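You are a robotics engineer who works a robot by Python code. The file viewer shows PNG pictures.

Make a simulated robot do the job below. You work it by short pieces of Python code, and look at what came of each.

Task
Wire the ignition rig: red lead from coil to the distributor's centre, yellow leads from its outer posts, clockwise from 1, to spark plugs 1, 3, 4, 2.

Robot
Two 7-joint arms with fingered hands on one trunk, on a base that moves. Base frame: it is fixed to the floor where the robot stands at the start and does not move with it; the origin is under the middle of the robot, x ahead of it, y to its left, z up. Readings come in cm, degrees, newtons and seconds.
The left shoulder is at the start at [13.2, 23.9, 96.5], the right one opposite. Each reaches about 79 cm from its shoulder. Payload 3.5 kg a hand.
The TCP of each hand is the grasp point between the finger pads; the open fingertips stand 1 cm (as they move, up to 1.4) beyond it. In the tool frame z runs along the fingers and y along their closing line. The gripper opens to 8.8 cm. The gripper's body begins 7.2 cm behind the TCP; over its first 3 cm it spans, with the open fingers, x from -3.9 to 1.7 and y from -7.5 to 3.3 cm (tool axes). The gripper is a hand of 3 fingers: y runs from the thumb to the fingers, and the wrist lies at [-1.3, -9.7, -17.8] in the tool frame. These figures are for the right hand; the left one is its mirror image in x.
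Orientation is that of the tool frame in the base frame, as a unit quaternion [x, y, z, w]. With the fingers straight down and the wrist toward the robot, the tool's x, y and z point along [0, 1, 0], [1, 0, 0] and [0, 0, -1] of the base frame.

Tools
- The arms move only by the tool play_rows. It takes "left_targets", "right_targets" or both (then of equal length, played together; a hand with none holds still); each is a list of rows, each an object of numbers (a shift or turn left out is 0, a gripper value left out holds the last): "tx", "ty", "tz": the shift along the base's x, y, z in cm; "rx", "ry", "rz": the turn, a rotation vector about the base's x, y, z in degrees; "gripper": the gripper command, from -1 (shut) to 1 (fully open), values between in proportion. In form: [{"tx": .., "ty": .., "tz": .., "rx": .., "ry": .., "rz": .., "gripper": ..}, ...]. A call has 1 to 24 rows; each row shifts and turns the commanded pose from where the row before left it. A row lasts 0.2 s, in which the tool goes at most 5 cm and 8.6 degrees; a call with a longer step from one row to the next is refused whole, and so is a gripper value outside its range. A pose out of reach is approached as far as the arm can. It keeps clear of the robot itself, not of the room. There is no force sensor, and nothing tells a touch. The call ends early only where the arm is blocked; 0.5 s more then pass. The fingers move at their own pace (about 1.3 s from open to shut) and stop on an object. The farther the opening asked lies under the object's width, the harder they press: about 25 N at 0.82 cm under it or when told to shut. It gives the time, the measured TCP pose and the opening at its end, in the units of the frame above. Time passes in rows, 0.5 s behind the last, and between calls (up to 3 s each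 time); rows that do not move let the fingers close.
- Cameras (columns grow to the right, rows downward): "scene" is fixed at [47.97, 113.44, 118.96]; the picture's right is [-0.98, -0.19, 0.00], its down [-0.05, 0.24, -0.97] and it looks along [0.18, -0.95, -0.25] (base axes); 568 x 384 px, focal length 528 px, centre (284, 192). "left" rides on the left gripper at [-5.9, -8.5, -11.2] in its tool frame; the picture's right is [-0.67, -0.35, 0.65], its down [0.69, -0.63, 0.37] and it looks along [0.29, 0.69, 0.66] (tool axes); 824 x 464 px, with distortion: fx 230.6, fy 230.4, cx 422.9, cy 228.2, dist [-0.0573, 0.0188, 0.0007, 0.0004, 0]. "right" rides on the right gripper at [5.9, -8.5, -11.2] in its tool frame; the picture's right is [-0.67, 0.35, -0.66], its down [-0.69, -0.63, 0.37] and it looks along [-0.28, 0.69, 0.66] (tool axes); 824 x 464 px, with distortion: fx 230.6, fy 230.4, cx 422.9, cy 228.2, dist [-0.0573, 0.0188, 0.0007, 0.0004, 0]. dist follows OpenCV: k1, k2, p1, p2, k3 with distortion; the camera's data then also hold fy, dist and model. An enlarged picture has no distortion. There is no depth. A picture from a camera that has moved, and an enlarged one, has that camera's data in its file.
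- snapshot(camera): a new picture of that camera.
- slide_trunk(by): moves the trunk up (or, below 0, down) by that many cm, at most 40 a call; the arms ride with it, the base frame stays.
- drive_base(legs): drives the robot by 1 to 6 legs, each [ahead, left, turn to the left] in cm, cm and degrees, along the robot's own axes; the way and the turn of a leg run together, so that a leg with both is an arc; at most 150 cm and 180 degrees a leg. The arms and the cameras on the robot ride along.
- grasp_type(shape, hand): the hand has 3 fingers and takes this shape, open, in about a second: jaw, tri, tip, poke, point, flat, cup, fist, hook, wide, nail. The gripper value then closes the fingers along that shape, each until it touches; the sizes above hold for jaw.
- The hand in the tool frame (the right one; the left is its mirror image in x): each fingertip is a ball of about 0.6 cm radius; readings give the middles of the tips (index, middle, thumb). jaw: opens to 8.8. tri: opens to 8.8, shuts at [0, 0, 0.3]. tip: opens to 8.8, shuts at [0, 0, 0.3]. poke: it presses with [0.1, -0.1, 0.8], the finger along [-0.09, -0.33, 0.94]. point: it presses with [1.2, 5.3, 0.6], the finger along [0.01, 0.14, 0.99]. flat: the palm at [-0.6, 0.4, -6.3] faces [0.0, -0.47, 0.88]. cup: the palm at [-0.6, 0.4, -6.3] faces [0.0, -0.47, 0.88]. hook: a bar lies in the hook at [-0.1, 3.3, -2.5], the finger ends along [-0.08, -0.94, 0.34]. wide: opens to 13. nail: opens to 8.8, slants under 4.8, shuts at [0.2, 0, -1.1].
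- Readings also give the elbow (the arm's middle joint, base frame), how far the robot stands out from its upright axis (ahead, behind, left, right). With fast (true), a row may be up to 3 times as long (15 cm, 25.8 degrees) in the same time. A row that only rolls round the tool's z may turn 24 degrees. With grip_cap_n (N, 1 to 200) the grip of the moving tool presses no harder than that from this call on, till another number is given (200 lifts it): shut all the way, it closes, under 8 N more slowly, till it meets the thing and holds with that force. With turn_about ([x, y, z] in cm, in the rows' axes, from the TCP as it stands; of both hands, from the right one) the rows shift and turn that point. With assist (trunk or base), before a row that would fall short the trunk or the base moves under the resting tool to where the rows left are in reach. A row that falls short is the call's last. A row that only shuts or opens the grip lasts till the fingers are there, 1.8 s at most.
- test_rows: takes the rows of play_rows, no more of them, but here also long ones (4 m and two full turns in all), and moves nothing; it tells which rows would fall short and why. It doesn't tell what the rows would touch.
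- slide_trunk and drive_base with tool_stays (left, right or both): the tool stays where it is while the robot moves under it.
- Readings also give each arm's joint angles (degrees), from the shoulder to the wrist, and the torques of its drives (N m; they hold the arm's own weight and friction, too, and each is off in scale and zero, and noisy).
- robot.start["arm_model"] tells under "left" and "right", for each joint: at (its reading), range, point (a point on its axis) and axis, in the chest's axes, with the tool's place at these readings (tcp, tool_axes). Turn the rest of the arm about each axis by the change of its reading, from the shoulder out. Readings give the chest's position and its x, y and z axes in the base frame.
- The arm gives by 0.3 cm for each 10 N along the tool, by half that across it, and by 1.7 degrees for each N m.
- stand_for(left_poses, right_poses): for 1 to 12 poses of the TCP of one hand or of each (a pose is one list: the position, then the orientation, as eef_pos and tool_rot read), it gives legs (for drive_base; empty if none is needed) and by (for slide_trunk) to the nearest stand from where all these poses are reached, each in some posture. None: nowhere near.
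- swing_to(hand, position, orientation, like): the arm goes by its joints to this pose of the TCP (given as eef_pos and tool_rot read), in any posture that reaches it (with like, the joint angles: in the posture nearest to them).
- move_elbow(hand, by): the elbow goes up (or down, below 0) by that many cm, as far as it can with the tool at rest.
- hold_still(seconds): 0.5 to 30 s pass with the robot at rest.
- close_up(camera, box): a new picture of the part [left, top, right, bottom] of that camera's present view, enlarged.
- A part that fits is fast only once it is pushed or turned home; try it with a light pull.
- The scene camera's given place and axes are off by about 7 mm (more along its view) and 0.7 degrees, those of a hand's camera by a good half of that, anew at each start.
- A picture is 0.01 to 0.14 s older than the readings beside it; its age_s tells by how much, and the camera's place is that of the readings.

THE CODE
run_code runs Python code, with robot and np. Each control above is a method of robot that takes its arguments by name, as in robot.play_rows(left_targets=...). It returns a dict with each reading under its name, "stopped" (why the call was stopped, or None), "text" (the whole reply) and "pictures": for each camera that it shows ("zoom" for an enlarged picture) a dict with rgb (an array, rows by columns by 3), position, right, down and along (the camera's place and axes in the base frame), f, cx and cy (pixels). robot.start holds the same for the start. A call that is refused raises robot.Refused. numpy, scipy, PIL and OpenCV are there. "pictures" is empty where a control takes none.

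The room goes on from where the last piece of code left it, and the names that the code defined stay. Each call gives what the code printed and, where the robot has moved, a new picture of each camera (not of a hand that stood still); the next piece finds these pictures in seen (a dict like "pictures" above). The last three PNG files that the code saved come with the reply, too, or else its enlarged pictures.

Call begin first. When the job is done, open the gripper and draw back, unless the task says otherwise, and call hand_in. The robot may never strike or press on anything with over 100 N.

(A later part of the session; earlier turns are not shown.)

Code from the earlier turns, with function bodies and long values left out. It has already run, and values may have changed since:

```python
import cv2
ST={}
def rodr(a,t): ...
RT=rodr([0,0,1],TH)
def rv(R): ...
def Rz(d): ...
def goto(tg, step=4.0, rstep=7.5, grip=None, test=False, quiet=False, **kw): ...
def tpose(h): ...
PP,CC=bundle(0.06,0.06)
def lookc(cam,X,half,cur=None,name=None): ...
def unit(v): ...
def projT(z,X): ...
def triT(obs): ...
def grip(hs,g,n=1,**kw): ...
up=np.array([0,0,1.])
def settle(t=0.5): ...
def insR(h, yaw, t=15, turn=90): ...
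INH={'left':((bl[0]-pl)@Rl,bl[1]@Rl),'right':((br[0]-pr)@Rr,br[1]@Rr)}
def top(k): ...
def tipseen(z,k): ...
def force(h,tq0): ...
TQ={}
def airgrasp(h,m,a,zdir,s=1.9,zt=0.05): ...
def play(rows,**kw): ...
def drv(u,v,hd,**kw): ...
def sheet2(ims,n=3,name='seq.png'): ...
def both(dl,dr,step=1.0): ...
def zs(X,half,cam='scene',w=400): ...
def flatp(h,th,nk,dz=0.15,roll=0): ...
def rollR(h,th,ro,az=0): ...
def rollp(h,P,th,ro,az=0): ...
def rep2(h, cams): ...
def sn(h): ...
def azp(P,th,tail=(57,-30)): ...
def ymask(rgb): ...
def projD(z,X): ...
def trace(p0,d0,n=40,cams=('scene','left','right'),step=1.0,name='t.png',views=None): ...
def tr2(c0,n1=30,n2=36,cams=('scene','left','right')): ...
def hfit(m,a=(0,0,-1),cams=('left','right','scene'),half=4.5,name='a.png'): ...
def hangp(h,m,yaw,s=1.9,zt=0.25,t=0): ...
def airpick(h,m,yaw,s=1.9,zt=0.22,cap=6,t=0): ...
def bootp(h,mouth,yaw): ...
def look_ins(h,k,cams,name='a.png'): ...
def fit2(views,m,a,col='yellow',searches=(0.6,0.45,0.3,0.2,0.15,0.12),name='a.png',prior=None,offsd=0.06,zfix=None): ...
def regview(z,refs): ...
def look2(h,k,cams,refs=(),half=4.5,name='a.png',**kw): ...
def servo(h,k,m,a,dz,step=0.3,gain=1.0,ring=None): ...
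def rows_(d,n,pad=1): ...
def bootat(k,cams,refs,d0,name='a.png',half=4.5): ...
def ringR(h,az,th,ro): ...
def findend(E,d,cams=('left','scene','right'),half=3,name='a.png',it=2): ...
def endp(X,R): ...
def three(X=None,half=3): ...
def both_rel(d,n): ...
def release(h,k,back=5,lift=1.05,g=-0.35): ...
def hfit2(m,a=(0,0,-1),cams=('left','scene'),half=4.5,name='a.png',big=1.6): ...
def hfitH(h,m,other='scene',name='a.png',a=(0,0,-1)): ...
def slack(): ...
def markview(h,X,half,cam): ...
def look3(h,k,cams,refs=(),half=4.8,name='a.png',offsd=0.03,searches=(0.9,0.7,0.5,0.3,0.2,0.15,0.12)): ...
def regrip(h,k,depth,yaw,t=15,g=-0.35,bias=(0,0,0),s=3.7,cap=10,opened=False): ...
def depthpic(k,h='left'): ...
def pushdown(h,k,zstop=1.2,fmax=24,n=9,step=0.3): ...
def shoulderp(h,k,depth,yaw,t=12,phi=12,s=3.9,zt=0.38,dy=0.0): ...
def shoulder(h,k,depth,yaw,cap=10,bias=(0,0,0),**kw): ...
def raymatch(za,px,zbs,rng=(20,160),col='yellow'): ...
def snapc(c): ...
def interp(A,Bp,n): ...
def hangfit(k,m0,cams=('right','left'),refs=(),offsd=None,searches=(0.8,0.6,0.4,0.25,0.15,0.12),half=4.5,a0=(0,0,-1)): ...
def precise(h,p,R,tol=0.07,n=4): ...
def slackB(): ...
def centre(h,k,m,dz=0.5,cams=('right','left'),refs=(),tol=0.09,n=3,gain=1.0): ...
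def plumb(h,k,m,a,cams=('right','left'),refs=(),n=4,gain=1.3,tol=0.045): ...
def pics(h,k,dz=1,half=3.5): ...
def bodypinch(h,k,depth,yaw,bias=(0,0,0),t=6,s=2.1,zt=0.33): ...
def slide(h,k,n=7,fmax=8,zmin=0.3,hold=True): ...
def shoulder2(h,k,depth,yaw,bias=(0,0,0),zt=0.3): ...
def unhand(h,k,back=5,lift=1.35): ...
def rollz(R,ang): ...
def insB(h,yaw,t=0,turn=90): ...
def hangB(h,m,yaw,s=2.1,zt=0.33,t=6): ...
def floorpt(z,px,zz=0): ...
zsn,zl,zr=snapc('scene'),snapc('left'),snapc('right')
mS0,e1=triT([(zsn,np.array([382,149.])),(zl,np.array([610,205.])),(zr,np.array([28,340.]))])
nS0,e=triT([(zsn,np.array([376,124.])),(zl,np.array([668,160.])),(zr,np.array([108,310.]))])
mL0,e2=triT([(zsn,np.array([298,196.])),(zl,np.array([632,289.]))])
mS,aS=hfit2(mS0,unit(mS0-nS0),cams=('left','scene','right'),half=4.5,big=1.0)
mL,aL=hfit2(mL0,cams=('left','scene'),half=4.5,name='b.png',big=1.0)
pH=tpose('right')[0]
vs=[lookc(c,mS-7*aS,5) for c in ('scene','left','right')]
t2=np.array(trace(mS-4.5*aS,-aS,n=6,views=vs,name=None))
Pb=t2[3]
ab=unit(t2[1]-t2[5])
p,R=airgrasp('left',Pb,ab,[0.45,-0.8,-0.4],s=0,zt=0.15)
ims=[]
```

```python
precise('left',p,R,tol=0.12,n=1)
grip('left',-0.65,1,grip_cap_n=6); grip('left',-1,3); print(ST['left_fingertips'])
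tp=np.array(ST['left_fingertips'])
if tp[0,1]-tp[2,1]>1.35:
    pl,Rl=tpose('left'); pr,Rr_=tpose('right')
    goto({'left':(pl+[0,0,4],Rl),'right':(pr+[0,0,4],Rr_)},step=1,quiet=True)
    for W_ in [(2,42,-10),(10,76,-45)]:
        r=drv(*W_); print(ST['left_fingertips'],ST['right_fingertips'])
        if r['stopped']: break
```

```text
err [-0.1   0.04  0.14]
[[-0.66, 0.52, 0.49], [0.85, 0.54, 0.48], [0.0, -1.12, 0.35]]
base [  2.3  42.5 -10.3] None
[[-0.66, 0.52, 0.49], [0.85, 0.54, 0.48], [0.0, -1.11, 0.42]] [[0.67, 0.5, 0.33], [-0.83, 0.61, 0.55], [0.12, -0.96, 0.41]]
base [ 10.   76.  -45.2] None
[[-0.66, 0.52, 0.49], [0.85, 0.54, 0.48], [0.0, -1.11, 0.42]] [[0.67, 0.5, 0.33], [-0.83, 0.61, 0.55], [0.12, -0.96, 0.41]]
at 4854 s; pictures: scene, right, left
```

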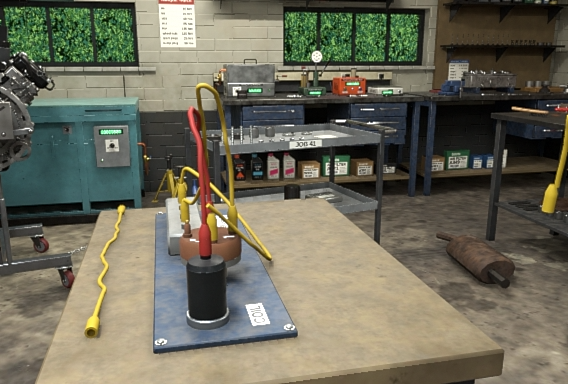

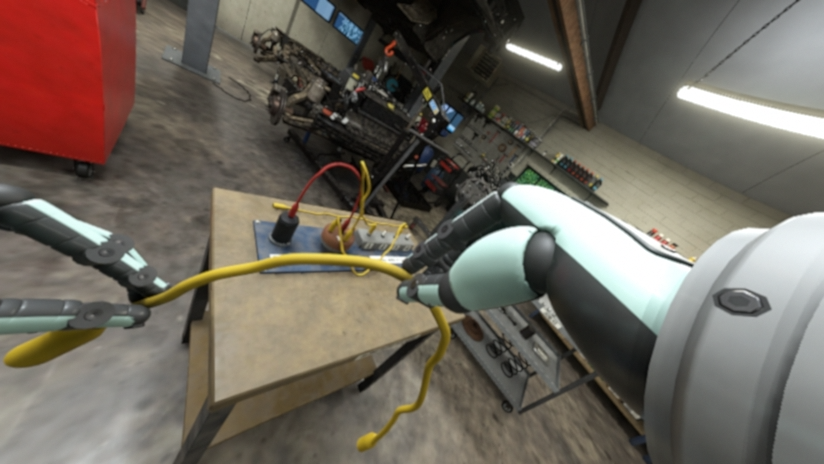

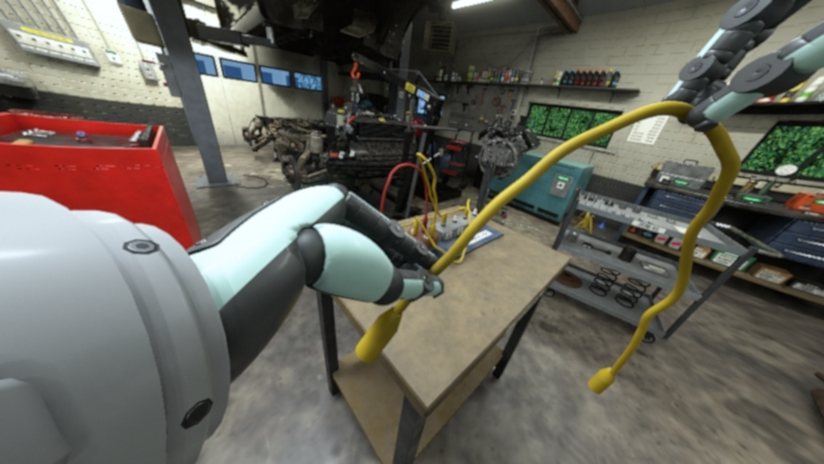

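```python
zr=snapc('right'); print('chest wheel',floorpt(zr,(85,177),0),'corner',floorpt(zr,(103,163),10),'bench corner',floorpt(zr,(213,188),82.05))
for W_ in [(55,78,-80),(105,79,-92)]:
    r=drv(*W_); print(ST['left_fingertips'],ST['right_fingertips'],ST['stands out'])
    if r['stopped']: break
```

```text
chest wheel [203.  70.] corner [205.  65.] bench corner [104.  31.]
base [ 54.9  78.8 -79.7] None
[[-0.66, 0.52, 0.49], [0.85, 0.54, 0.48], [0.0, -1.11, 0.42]] [[0.67, 0.5, 0.33], [-0.83, 0.61, 0.55], [-0.01, -0.98, 0.38]] [56.3, 24.7, 32.6, 44.0]
base [104.9  78.4 -92.2] None
[[-0.66, 0.52, 0.49], [0.85, 0.54, 0.48], [0.0, -1.11, 0.42]] [[0.67, 0.5, 0.33], [-0.83, 0.61, 0.55], [-0.01, -0.98, 0.38]] [56.3, 25.7, 32.6, 44.0]
at 4865 s; pictures: scene, right, left
```

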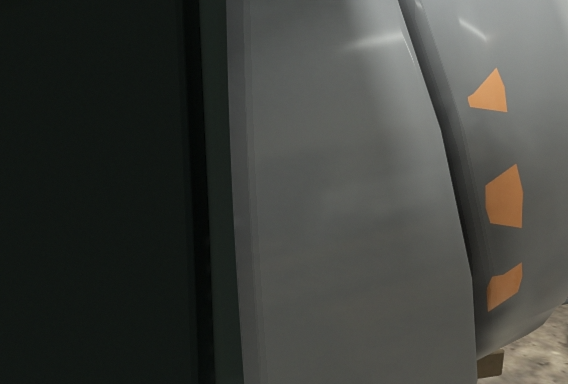

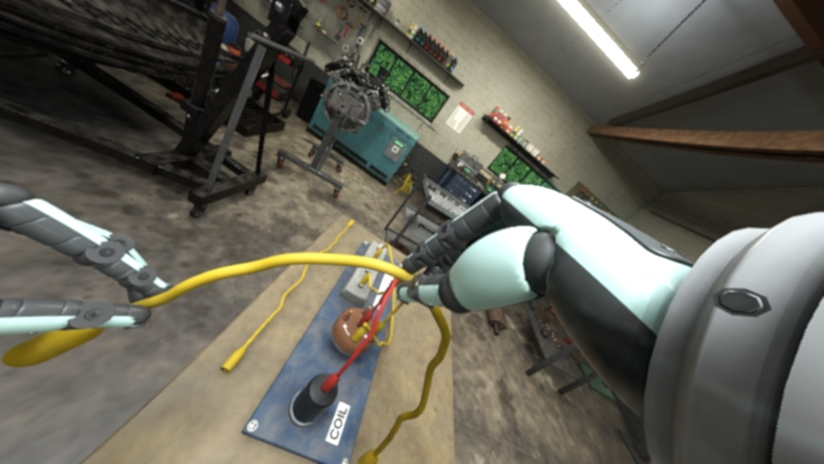

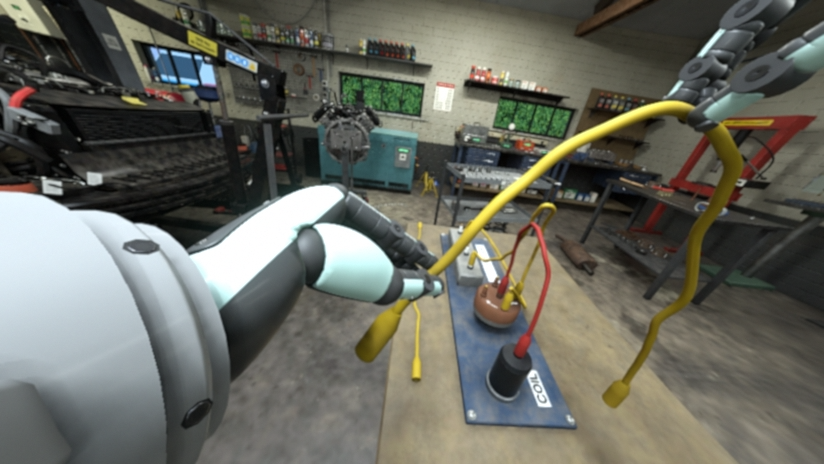

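```python
for W_ in [(143,68,-115),(155,40,-152),(156,8,-172)]:
    r=drv(*W_); print(ST['left_fingertips'],ST['right_fingertips'])
    if r['stopped']: break
print(tpose('left')[0], tpose('right')[0])
```

```text
base [ 142.8   67.8 -115.7] None
[[-0.66, 0.52, 0.49], [0.85, 0.54, 0.48], [0.0, -1.11, 0.42]] [[0.67, 0.5, 0.33], [-0.83, 0.61, 0.55], [-0.01, -0.98, 0.38]]
base [ 155.1   40.  -153.1] None
[[-0.66, 0.52, 0.49], [0.85, 0.54, 0.48], [0.0, -1.11, 0.42]] [[0.67, 0.5, 0.33], [-0.83, 0.61, 0.55], [-0.01, -0.98, 0.38]]
base [ 156.     8.5 -172.4] None
[[-0.66, 0.52, 0.49], [0.85, 0.54, 0.48], [0.0, -1.11, 0.42]] [[0.67, 0.5, 0.33], [-0.83, 0.61, 0.55], [-0.01, -0.98, 0.38]]
[105.42   1.6  115.93] [101.12  14.86 128.03]
at 4873 s; pictures: scene, right, left
```

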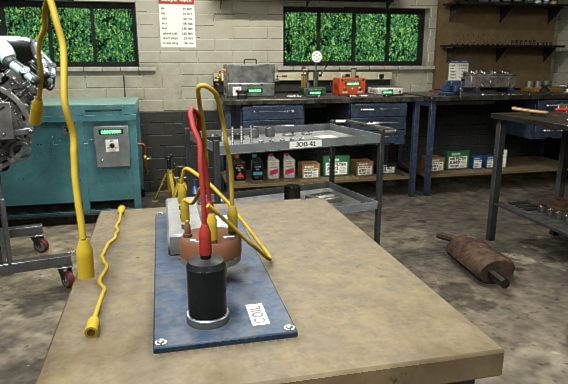

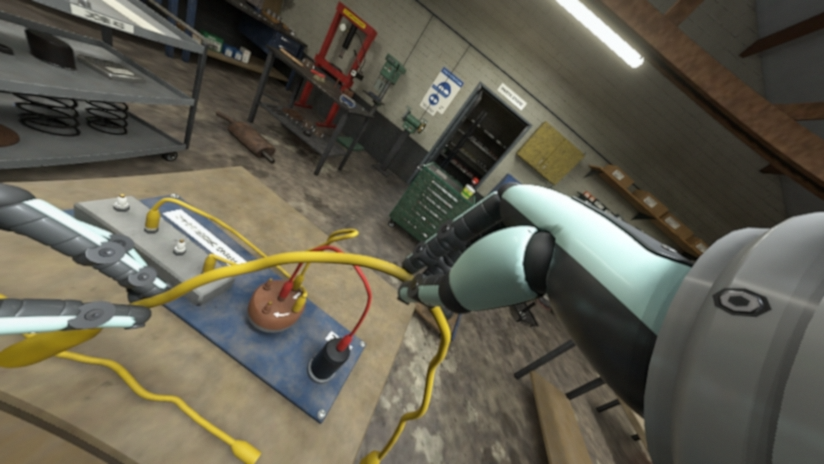

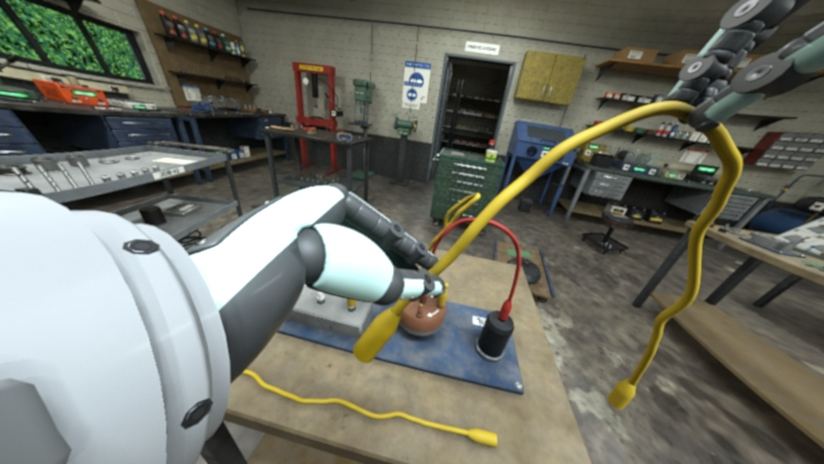

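```python
pl,Rl=tpose('left'); pr,Rr_=tpose('right'); d=np.array([4.5,-25,0])
goto({'left':(pl+d,Rl),'right':(pr+d,Rr_)},step=1.5)
drv(143,5,-171)
grip('left',-0.8,2); grip('left',-0.35,2)
p,R=tpose('left'); goto({'left':(p-5*R[:,2],R)},step=1,quiet=True)
print(tpose('left')[0],tpose('right')[0],ST['right_fingertips'])
```

```text
left at [110.08 -23.69 116.1 ] err [ 0.16 -0.29  0.17] rot err 0.19 q [  33.   37.   20.  130.   81. -102.  100.] elb [141. -35.  97.] w 0.01
right at [105.66 -10.02 128.01] err [ 0.03  0.12 -0.02] rot err 0.13 q [ 106.   15.  -40.   84.   80. -128.  118.] elb [118.  20. 125.] w 0.04
base [ 142.9    4.3 -170.6] None
[100.4  -31.46 118.67] [ 92.85 -15.04 127.98] [[0.67, 0.5, 0.33], [-0.83, 0.61, 0.55], [-0.01, -0.98, 0.38]]
at 4887 s; pictures: scene, right, left
```

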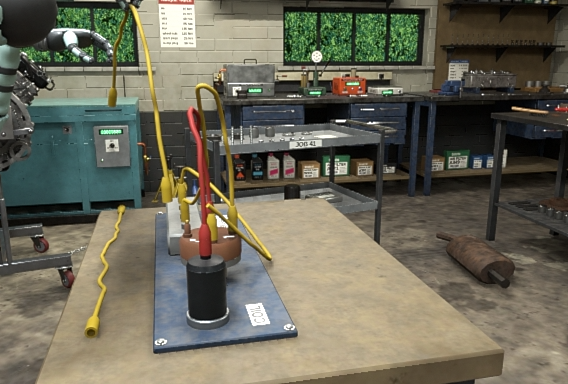

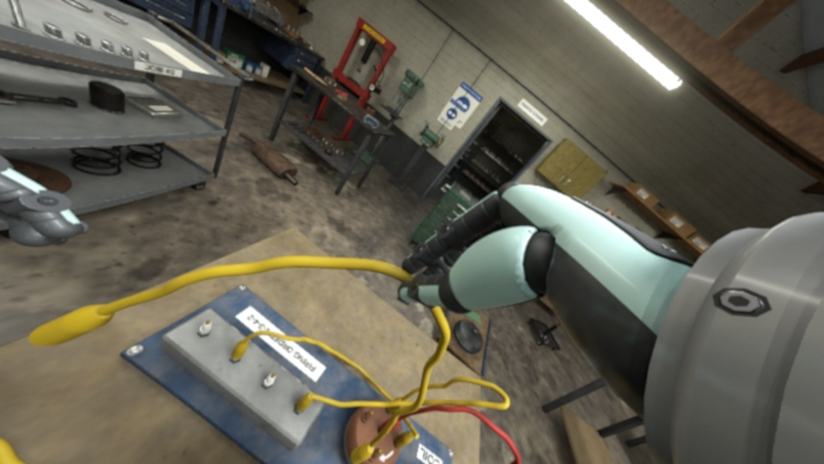

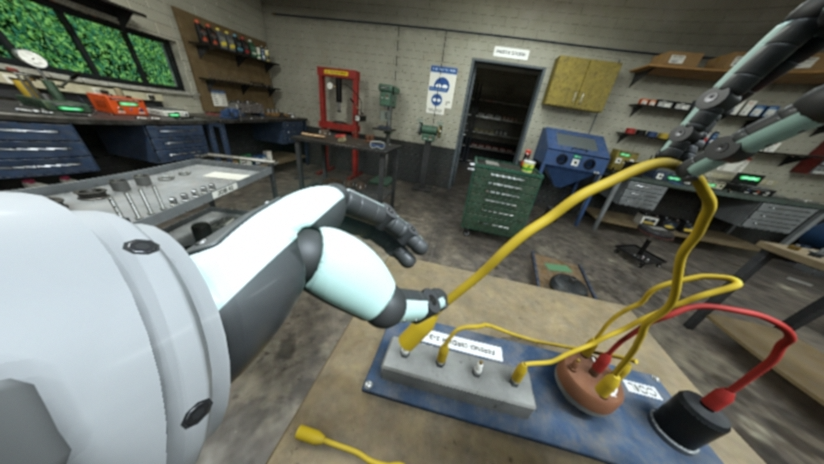

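```python
def rollB(h,th,ro,az=0): return Rz(180)@rollR(h,th,ro,az)
p,R=tpose('left')
goto({'left':(np.array([106,-38,112.]),R)},step=2,quiet=True)
goto({'left':(np.array([104,-30,99.]),insB('left',40,10))},step=2)
goto({'left':(np.array([95,-13,96.]),insB('left',52,6))},step=2)
print(np.round(np.degrees(rv(rollB('right',12,22,12)@tpose('right')[1].T)),1))
goto({'right':(np.array([94,-15,128.]),rollB('right',12,12,10))},step=1,rstep=2); robot.hold_still(seconds=2)
for c in ('left','right'):
    for k_ in ('dR','dF','p2','p4'):
        try: z=lookc(c,PP[k_],3); print(c,k_,np.round(tipseen(z,k_),2))
        except Exception as e: print(c,k_,'x')
```

```text
left at [104.16 -29.84  98.93] err [ 0.16  0.16 -0.07] rot err 0.26 q [ -1.   5.  28. 130.  82. -70.  62.] elb [144. -24.  87.] w 2.89
left at [ 95.09 -13.23  96.21] err [ 0.09 -0.23  0.21] rot err 0.25 q [ -1. -10. -10. 121.  11. -35.  84.] elb [142. -15.  87.] w 2.89
[-0.2  0.1  0. ]
right at [ 93.92 -15.06 128.01] err [-0.08 -0.06  0.01] rot err 0.38 q [ 108.   13.  -37.   77.   90. -132.  120.] elb [105.  15. 126.] w 0.04
left dR [0.05 0.2  0.05]
left dF x
left p2 x
left p4 [ 0.   -0.01  0.02]
right dR [ 0.03  0.02 -0.01]
right dF x
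right p2 [ 0.03  0.   -0.01]
right p4 [ 0.   -0.01  0.  ]
at 4901 s; pictures: scene, right, left, 8026_zoom.png, 8028_zoom.png, 8030_zoom.png
```

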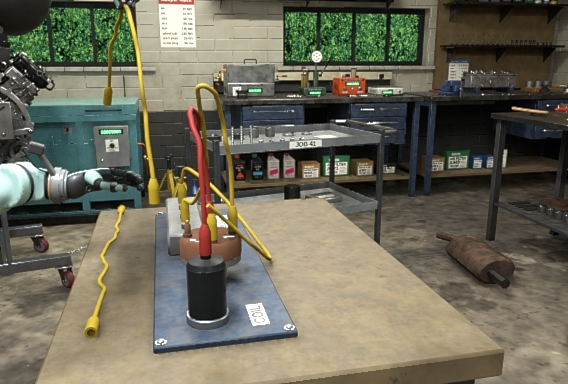

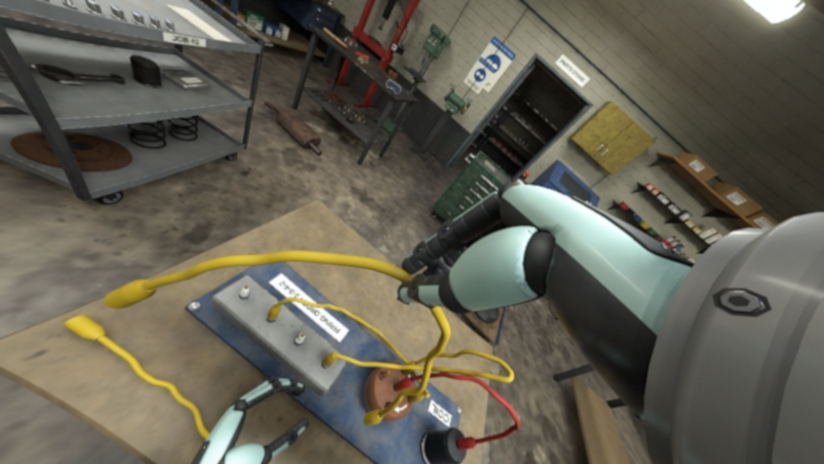

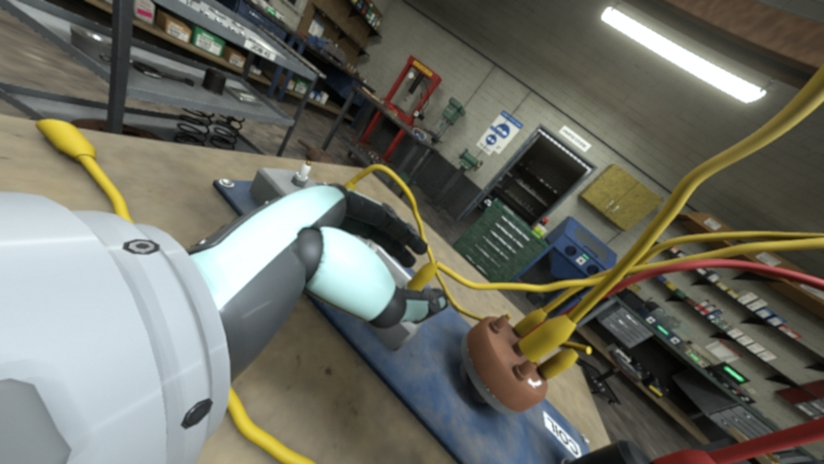

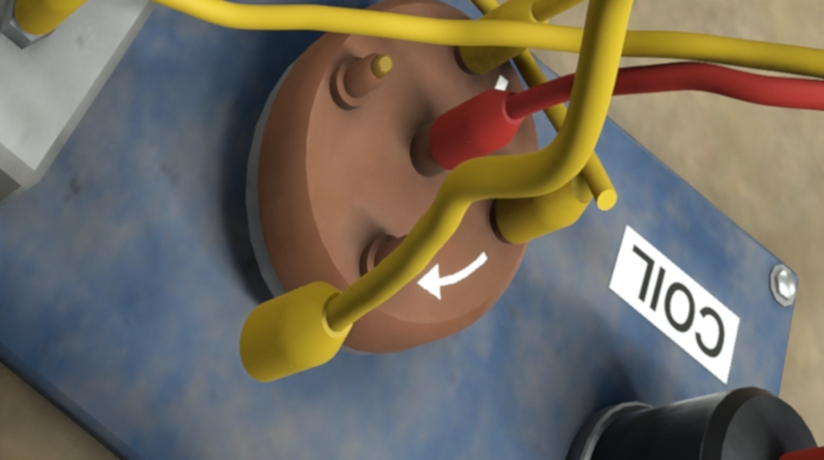

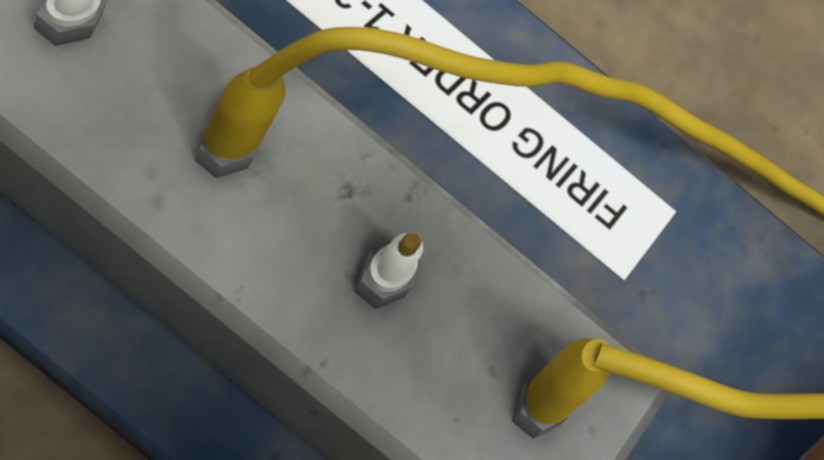

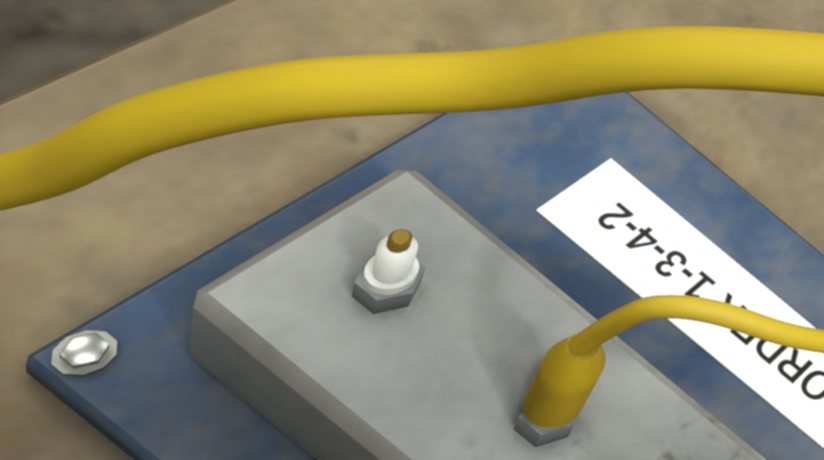

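```python
zsn,zl,zr=snapc('scene'),snapc('left'),snapc('right')
m0,e=triT([(zsn,np.array([154,203.])),(zl,np.array([527,355.])),(zr,np.array([368,420.]))]); print(m0,e)
m,a=hfit2(m0,cams=('left','right'),half=4.5,big=1.0)
pH,RH=tpose('right'); print(m-pH)
mT=np.array([90.0,-6.0,94.2])
goto({'right':(pH+mT-m,RH)},step=0.4); robot.hold_still(seconds=2)
m,a=hfit2(mT,cams=('left','right','scene'),half=4.5,big=0.8)
```

```text
[90.91 -3.07 95.19] [0.07 0.19 0.16]
   fit n [70, 83] med 0.013 off [[0.01, 0.05], [-0.04, -0.17]]
mouth [90.84 -3.09 95.34] axis [-0. -0. -1.]
[ -3.09  11.98 -32.67]
right at [ 93.08 -17.87 126.72] err [-0.01  0.11 -0.15] rot err 0.36 q [ 111.   10.  -40.   70.   85. -124.  115.] elb [106.  13. 126.] w 0.04
   fit n [79, 83, 66] med 0.016 off [[0.02, -0.0], [-0.06, -0.16], [0.01, 0.04]]
mouth [90.01 -5.8  94.11] axis [-0.01  0.   -1.  ]
at 4905 s; pictures: scene, right, a.png
```

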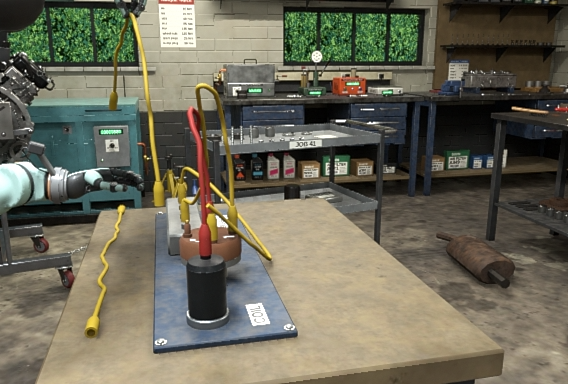

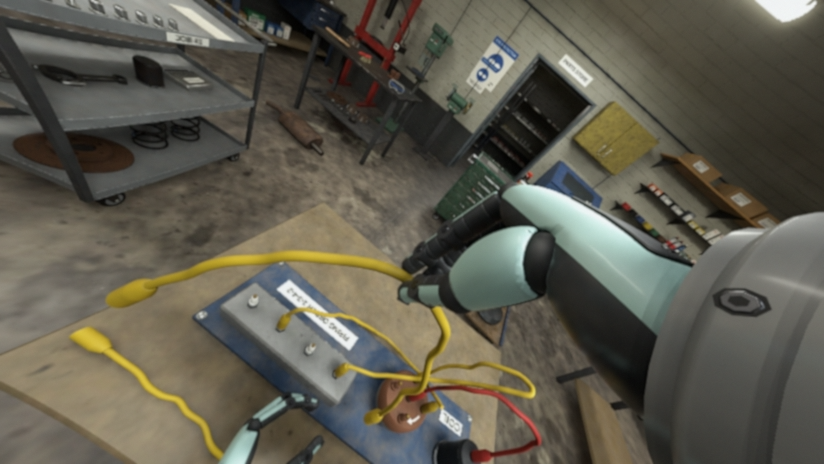

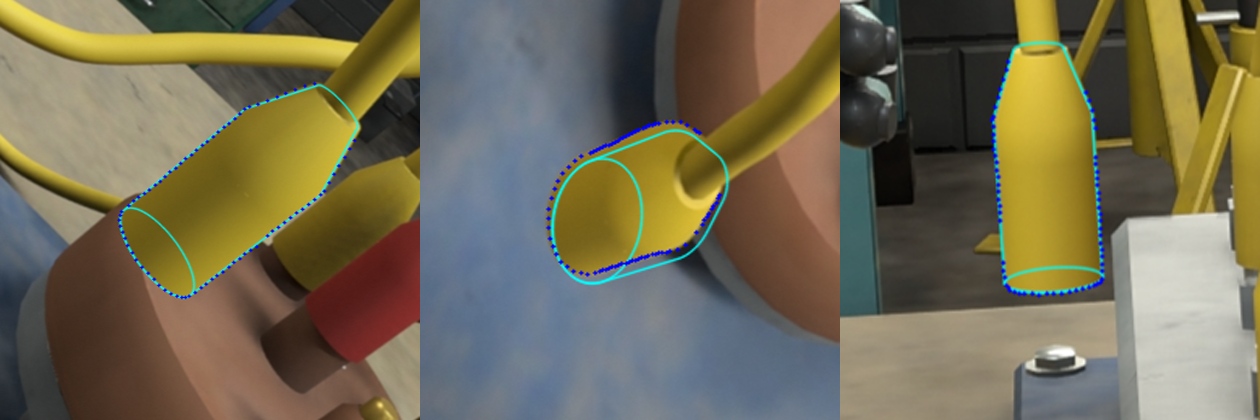

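```python
p,R=hangB('left',m,52,s=2.0,zt=0.28,t=4)
goto({'left':(p-3.5*R[:,2],R)},step=1,rstep=3,quiet=True); goto({'left':(p-1.5*R[:,2],R)},step=0.5,quiet=True); settle()
m,a=hfitH('left',m,other=('scene','right'),name='b.png')
p,R=hangB('left',m,52,s=2.0,zt=0.28,t=4)
precise('left',p,R)
grip('left',-0.5,1,grip_cap_n=6); grip('left',-1,3)
pp,RR=tpose('left'); INH['left']=((m-pp)@RR,-up@RR); print(ST['left_fingertips'])
m,a,vs=look2('left','dR',('left','scene','right'))
```

```text
fit n [36, 66, 84] med 0.017 off [[0.0, -0.0], [-0.17, 0.06], [-0.0, 0.04]]
mouth [89.92 -5.92 94.09] axis [-0.01  0.01 -1.  ]
err [-0.07  0.04 -0.04]
[[-0.51, 1.08, 0.44], [0.92, 1.04, 0.41], [0.02, -1.26, 0.21]]
    left []
    scene []
    right []
   fit n [30, 57, 70] med 0.017 off [[0.06, 0.01], [-0.03, 0.01], [-0.05, -0.1]]
   INH [ 2.   -0.32  0.45] [ 0.98 -0.07  0.17]
   (s, outward offset) idx/mid/thumb [(2.57, -0.42), (1.16, -0.15), (1.92, -0.08)] t=10 w 1.12 [[-0.51, 1.08, 0.44], [0.92, 1.04, 0.41], [0.02, -1.26, 0.21]]
mouth-top [ 8.04 -2.7   1.06] axis [-0.04  0.12 -0.99]
at 4916 s; pictures: scene, left, b.png, a.png
```

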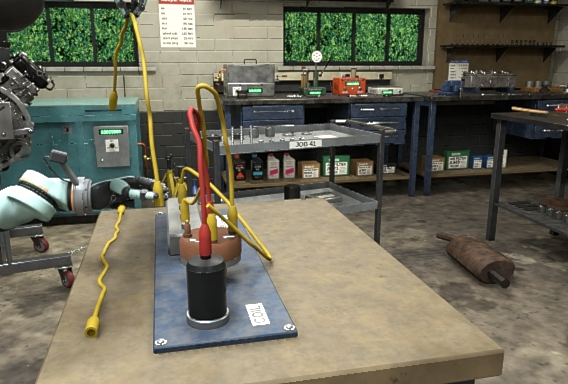

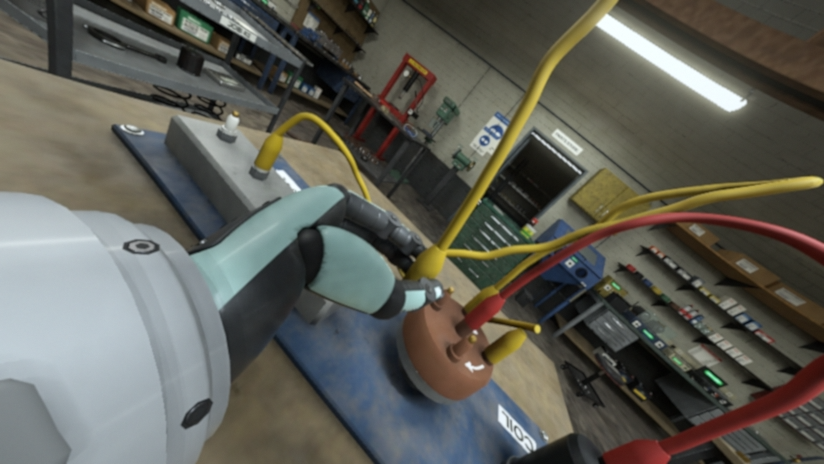

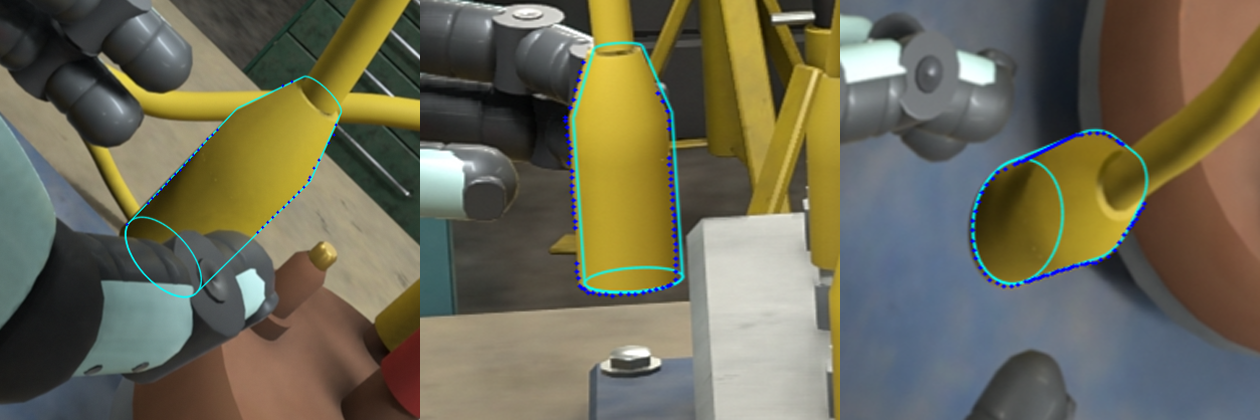

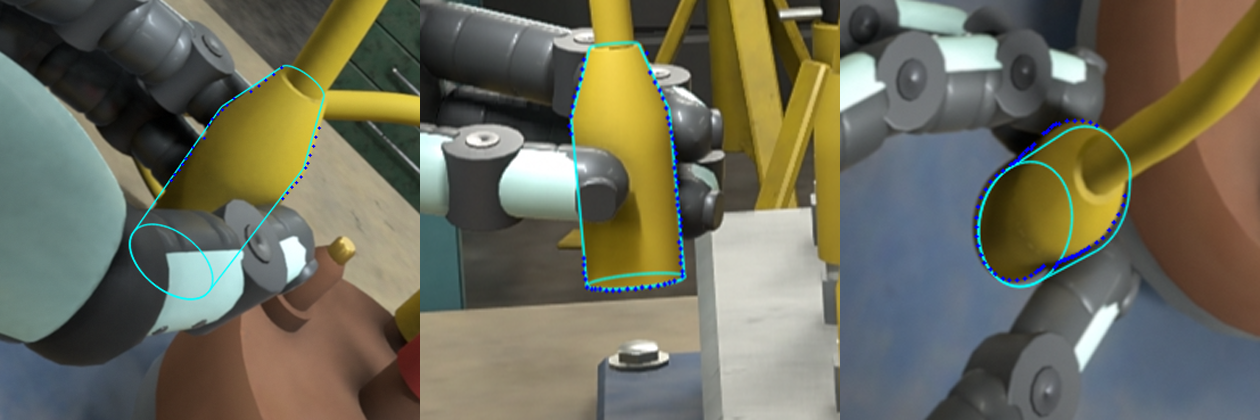

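```python
def servo2(h,k,m,a,dz,step=0.4,gain=1.0,follow=1.0,extra=(0,0,0)):
    o='left' if h=='right' else 'right'
    p,R=tpose(h); Q=rodr(unit(np.cross(a,-up)+1e-9),gain*np.arccos(np.clip(-a[2],-1,1))); tgt=top(k)+dz*up
    p2=tgt+Q@(p-m); po,Ro=tpose(o)
    return goto({h:(p2,Q@R),o:(po+follow*(tgt-m)+np.array(extra),Ro)},step=step,rstep=1.5,quiet=True)
servo2('left','dR',m,a,0.7,extra=(0,0,-0.2)); settle()
m,a,vs=look2('left','dR',('left','right'),refs=('dR','dF'))
ims=[]; pics('left','dR',2,5); sheet2(ims,3)
```

```text
left []
    right []
   fit n [36, 71] med 0.017 off [[0.03, -0.0], [-0.04, 0.03]]
   INH [ 1.96 -0.25  0.35] [ 0.98 -0.08  0.19]
   (s, outward offset) idx/mid/thumb [(2.51, -0.57), (1.11, -0.27), (1.84, -0.21)] t=11 w 1.12 [[-0.51, 1.08, 0.44], [0.92, 1.04, 0.41], [0.02, -1.26, 0.21]]
mouth-top [ 0.1  -0.01  0.83] axis [-0.01  0.02 -1.  ]
at 4923 s; pictures: scene, right, left, a.png, seq.png
```

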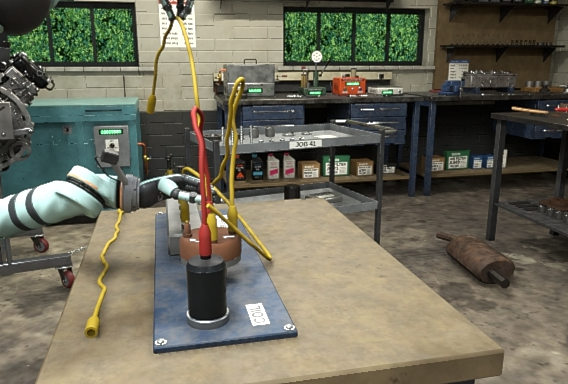

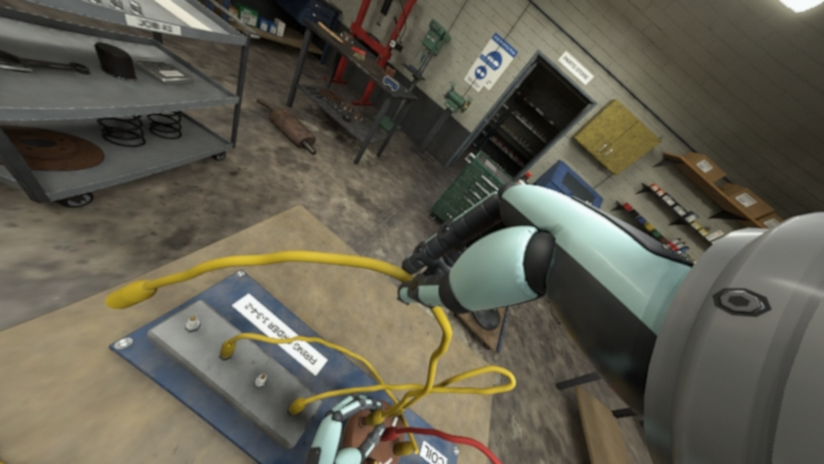

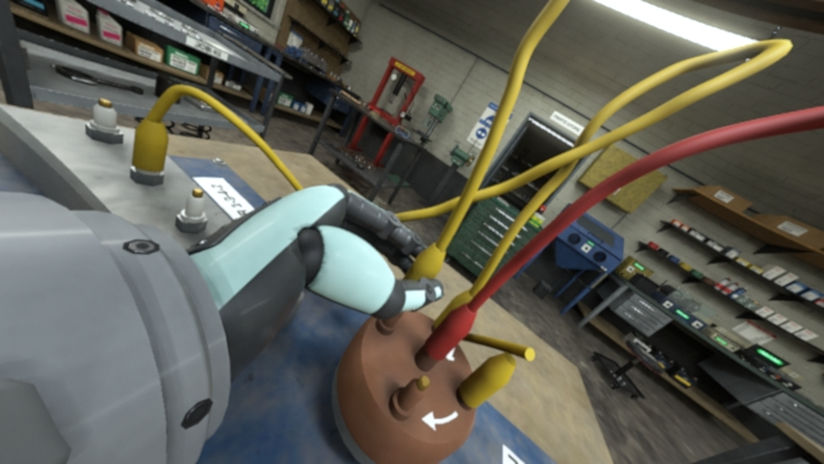

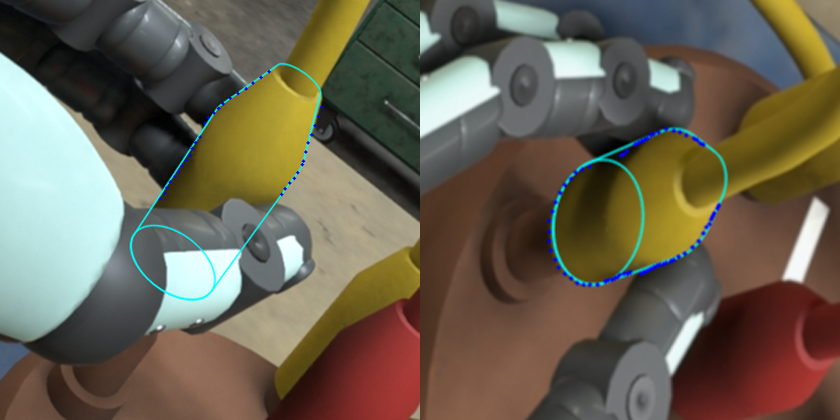

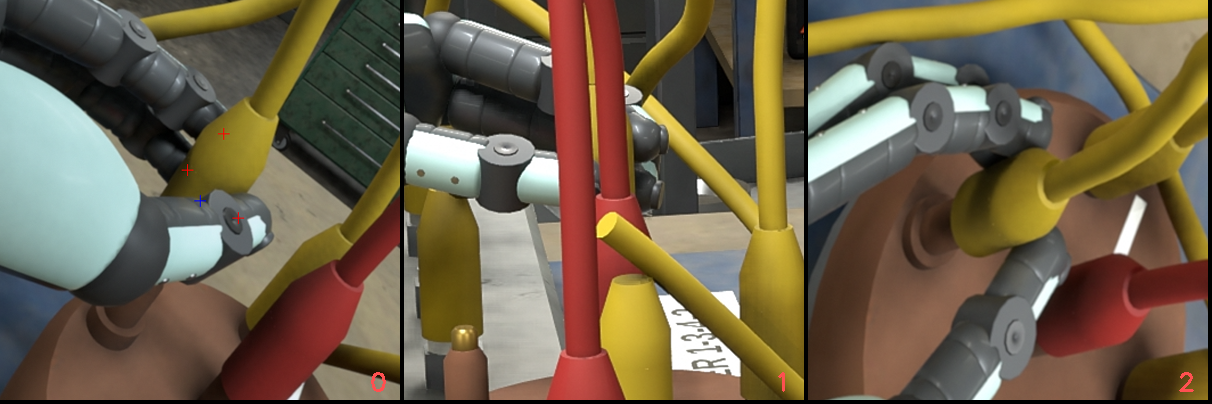

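```python
for c in ('left','right'):
    for k_ in ('dF','p2'):
        try: z=lookc(c,PP[k_],3); print(c,k_,np.round(tipseen(z,k_),2))
        except Exception as e: print(c,k_,'x')
# project the post's collar for a visual check
ims=[]
for c in ('left','right'):
    z=lookc(c,top('dR')-1.2*up,2.5); im=np.ascontiguousarray(z['rgb']).copy()
    for dz,r_ in ((-2.3,0.73),(-1.5,0.5),(0.83,0.85)):
        th=np.linspace(0,2*np.pi,40); c0=top('dR') if dz<0 else np.r_[m[:2],top('dR')[2]]
        uv=projT(z,c0+np.c_[r_*np.cos(th),r_*np.sin(th),0*th+dz]); cv2.polylines(im,[np.round(uv).astype(np.int32)],True,(0,255,255),1)
    ims.append(im)
sheet2(ims,1)
```

```text
left dF [ 0.1   0.14 -0.05]
left p2 [ 0.16 -0.06 -0.03]
right dF [ 0.01  0.01 -0.  ]
right p2 [ 0.07 -0.01 -0.01]
at 4923 s; pictures: seq.png
```

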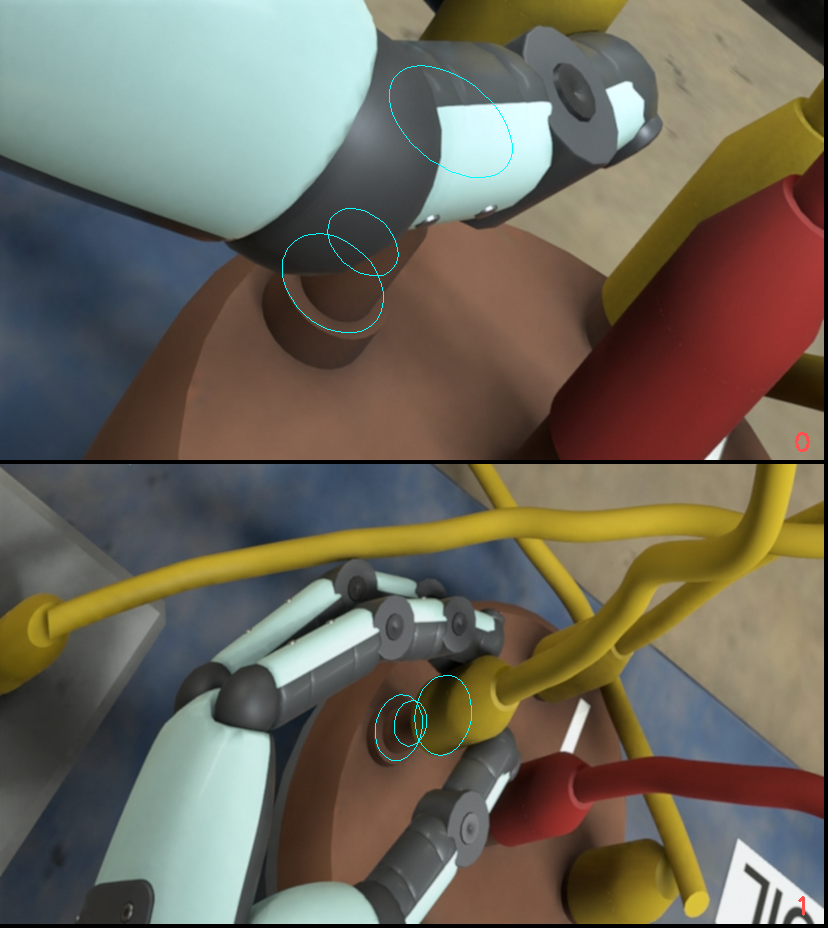

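```python
def both(d,step=0.2,pad=1,fr=1.0,h='left'):
    o='left' if h=='right' else 'right'; d=RT@np.array(d,float); n=max(1,int(np.ceil(np.linalg.norm(d)/step)))
    return play({h:[dict(tx=d[0]/n,ty=d[1]/n,tz=d[2]/n)]*n+[dict(tx=0)]*pad,o:[dict(tx=fr*d[0]/n,ty=fr*d[1]/n,tz=fr*d[2]/n)]*n+[dict(tx=0)]*pad})
def mouth(h): p,R=tpose(h); return p+R@INH[h][0]
both([-0.03,0.03,-0.5]); TQ['left']=np.array(ST['left_joint torques']); print(np.round(mouth('left')-top('dR'),2))
for i in range(4):
    both([0,0,-0.3],step=0.15); F=force('left',TQ['left']); print(np.round(mouth('left')-top('dR'),2),np.round(F,1),ST['left_fingertips'])
    if F[2]<-5: break
m,a,vs=look2('left','dR',('left','right'),refs=('dF',))
```

```text
[ 0.16 -0.05  0.32]
[0.11 0.01 0.03] [-0.4  0.9 -0.8] [[-0.51, 1.08, 0.44], [0.92, 1.04, 0.41], [0.02, -1.26, 0.21]]
[-0.05  0.07 -0.19] [-1.   1.1 -0.6] [[-0.51, 1.08, 0.44], [0.92, 1.04, 0.41], [0.02, -1.26, 0.21]]
[-0.01  0.06 -0.6 ] [ 0.   0.8 -1. ] [[-0.51, 1.08, 0.44], [0.92, 1.04, 0.41], [0.02, -1.26, 0.21]]
[ 0.08  0.05 -1.  ] [ 0.9  1.2 -1.8] [[-0.51, 1.08, 0.44], [0.92, 1.04, 0.41], [0.02, -1.26, 0.21]]
    left []
    right []
   fit n [35, 72] med 0.021 off [[0.0, -0.01], [0.01, 0.11]]
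   INH [ 1.76 -0.29  0.27] [ 0.98 -0.07  0.2 ]
   (s, outward offset) idx/mid/thumb [(2.29, -0.62), (0.89, -0.32), (1.64, -0.26)] t=11 w 1.11 [[-0.51, 1.08, 0.44], [0.92, 1.04, 0.41], [0.02, -1.26, 0.21]]
mouth-top [ 0.15  0.07 -0.79] axis [-0.02  0.02 -1.  ]
at 4928 s; pictures: scene, right, left, a.png
```

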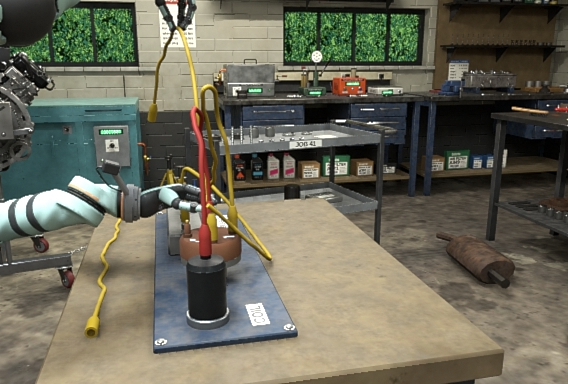

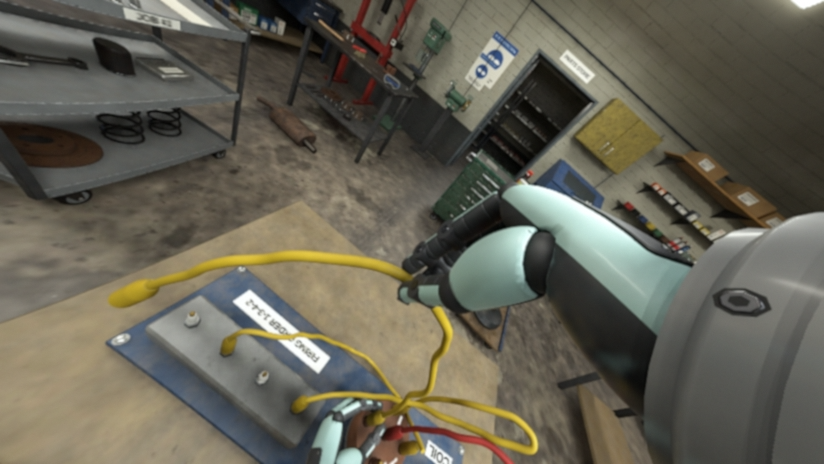

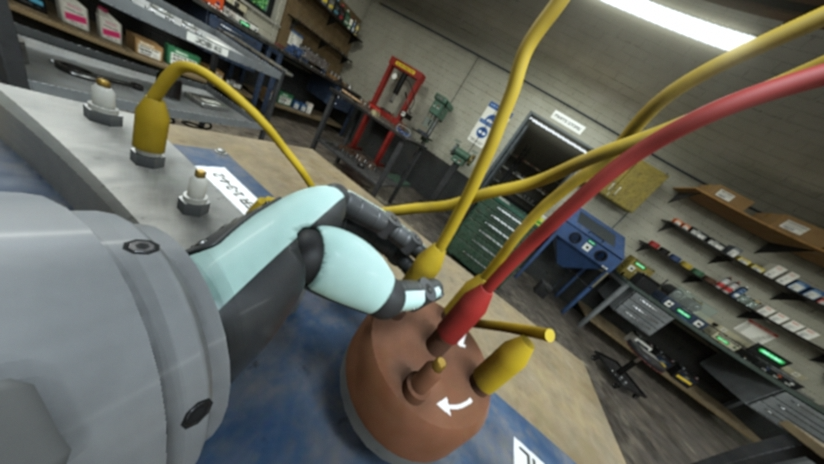

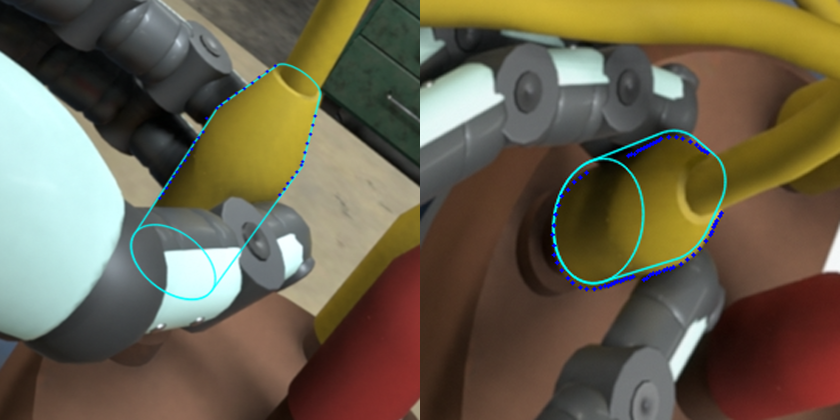

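```python
print(tpose('left')[0]-top('dR'))
ims=[]; pics('left','dR')
slide('left','dR',n=5,fmax=7.5,zmin=0.2)
pics('left','dR'); sheet2(ims,3)
m,a,vs=look2('left','dR',('left','right'),refs=('dF',))
```

```text
[ 0.02 -0.05  1.01]
[-0.02 -0.05  0.91] [ 0.7  1.4 -2.7] [[-0.51, 1.08, 0.44], [0.92, 1.04, 0.41], [-0.19, -1.21, 0.23]]
[0.02 0.04 0.87] [ 0.6  0.6 -4.1] [[-0.51, 1.08, 0.44], [0.92, 1.04, 0.41], [-0.19, -1.21, 0.23]]
[-0.03 -0.11  0.68] [ 3.1 -0.5 -5.1] [[-0.51, 1.08, 0.44], [0.92, 1.04, 0.41], [-0.2, -1.3, 0.24]]
[-0.01 -0.08  0.57] [ 0.8  0.3 -6.3] [[-0.51, 1.08, 0.44], [0.92, 1.04, 0.41], [-0.2, -1.3, 0.24]]
[-0.04 -0.04  0.23] [ 2.  -0.4 -6.4] [[-0.51, 1.08, 0.44], [0.92, 1.04, 0.41], [-0.2, -1.3, 0.24]]
    left []
    right []
   fit n [41, 58] med 0.013 off [[0.04, 0.01], [-0.1, -0.03]]
   INH [ 1.33 -0.22  0.3 ] [ 0.95 -0.1   0.29]
   (s, outward offset) idx/mid/thumb [(1.84, -0.68), (0.49, -0.25), (1.36, -0.34)] t=17 w 1.13 [[-0.51, 1.08, 0.44], [0.92, 1.04, 0.41], [-0.2, -1.3, 0.24]]
mouth-top [-0.03  0.1  -1.15] axis [-0.08  0.11 -0.99]
at 4934 s; pictures: scene, right, left, seq.png, a.png
```

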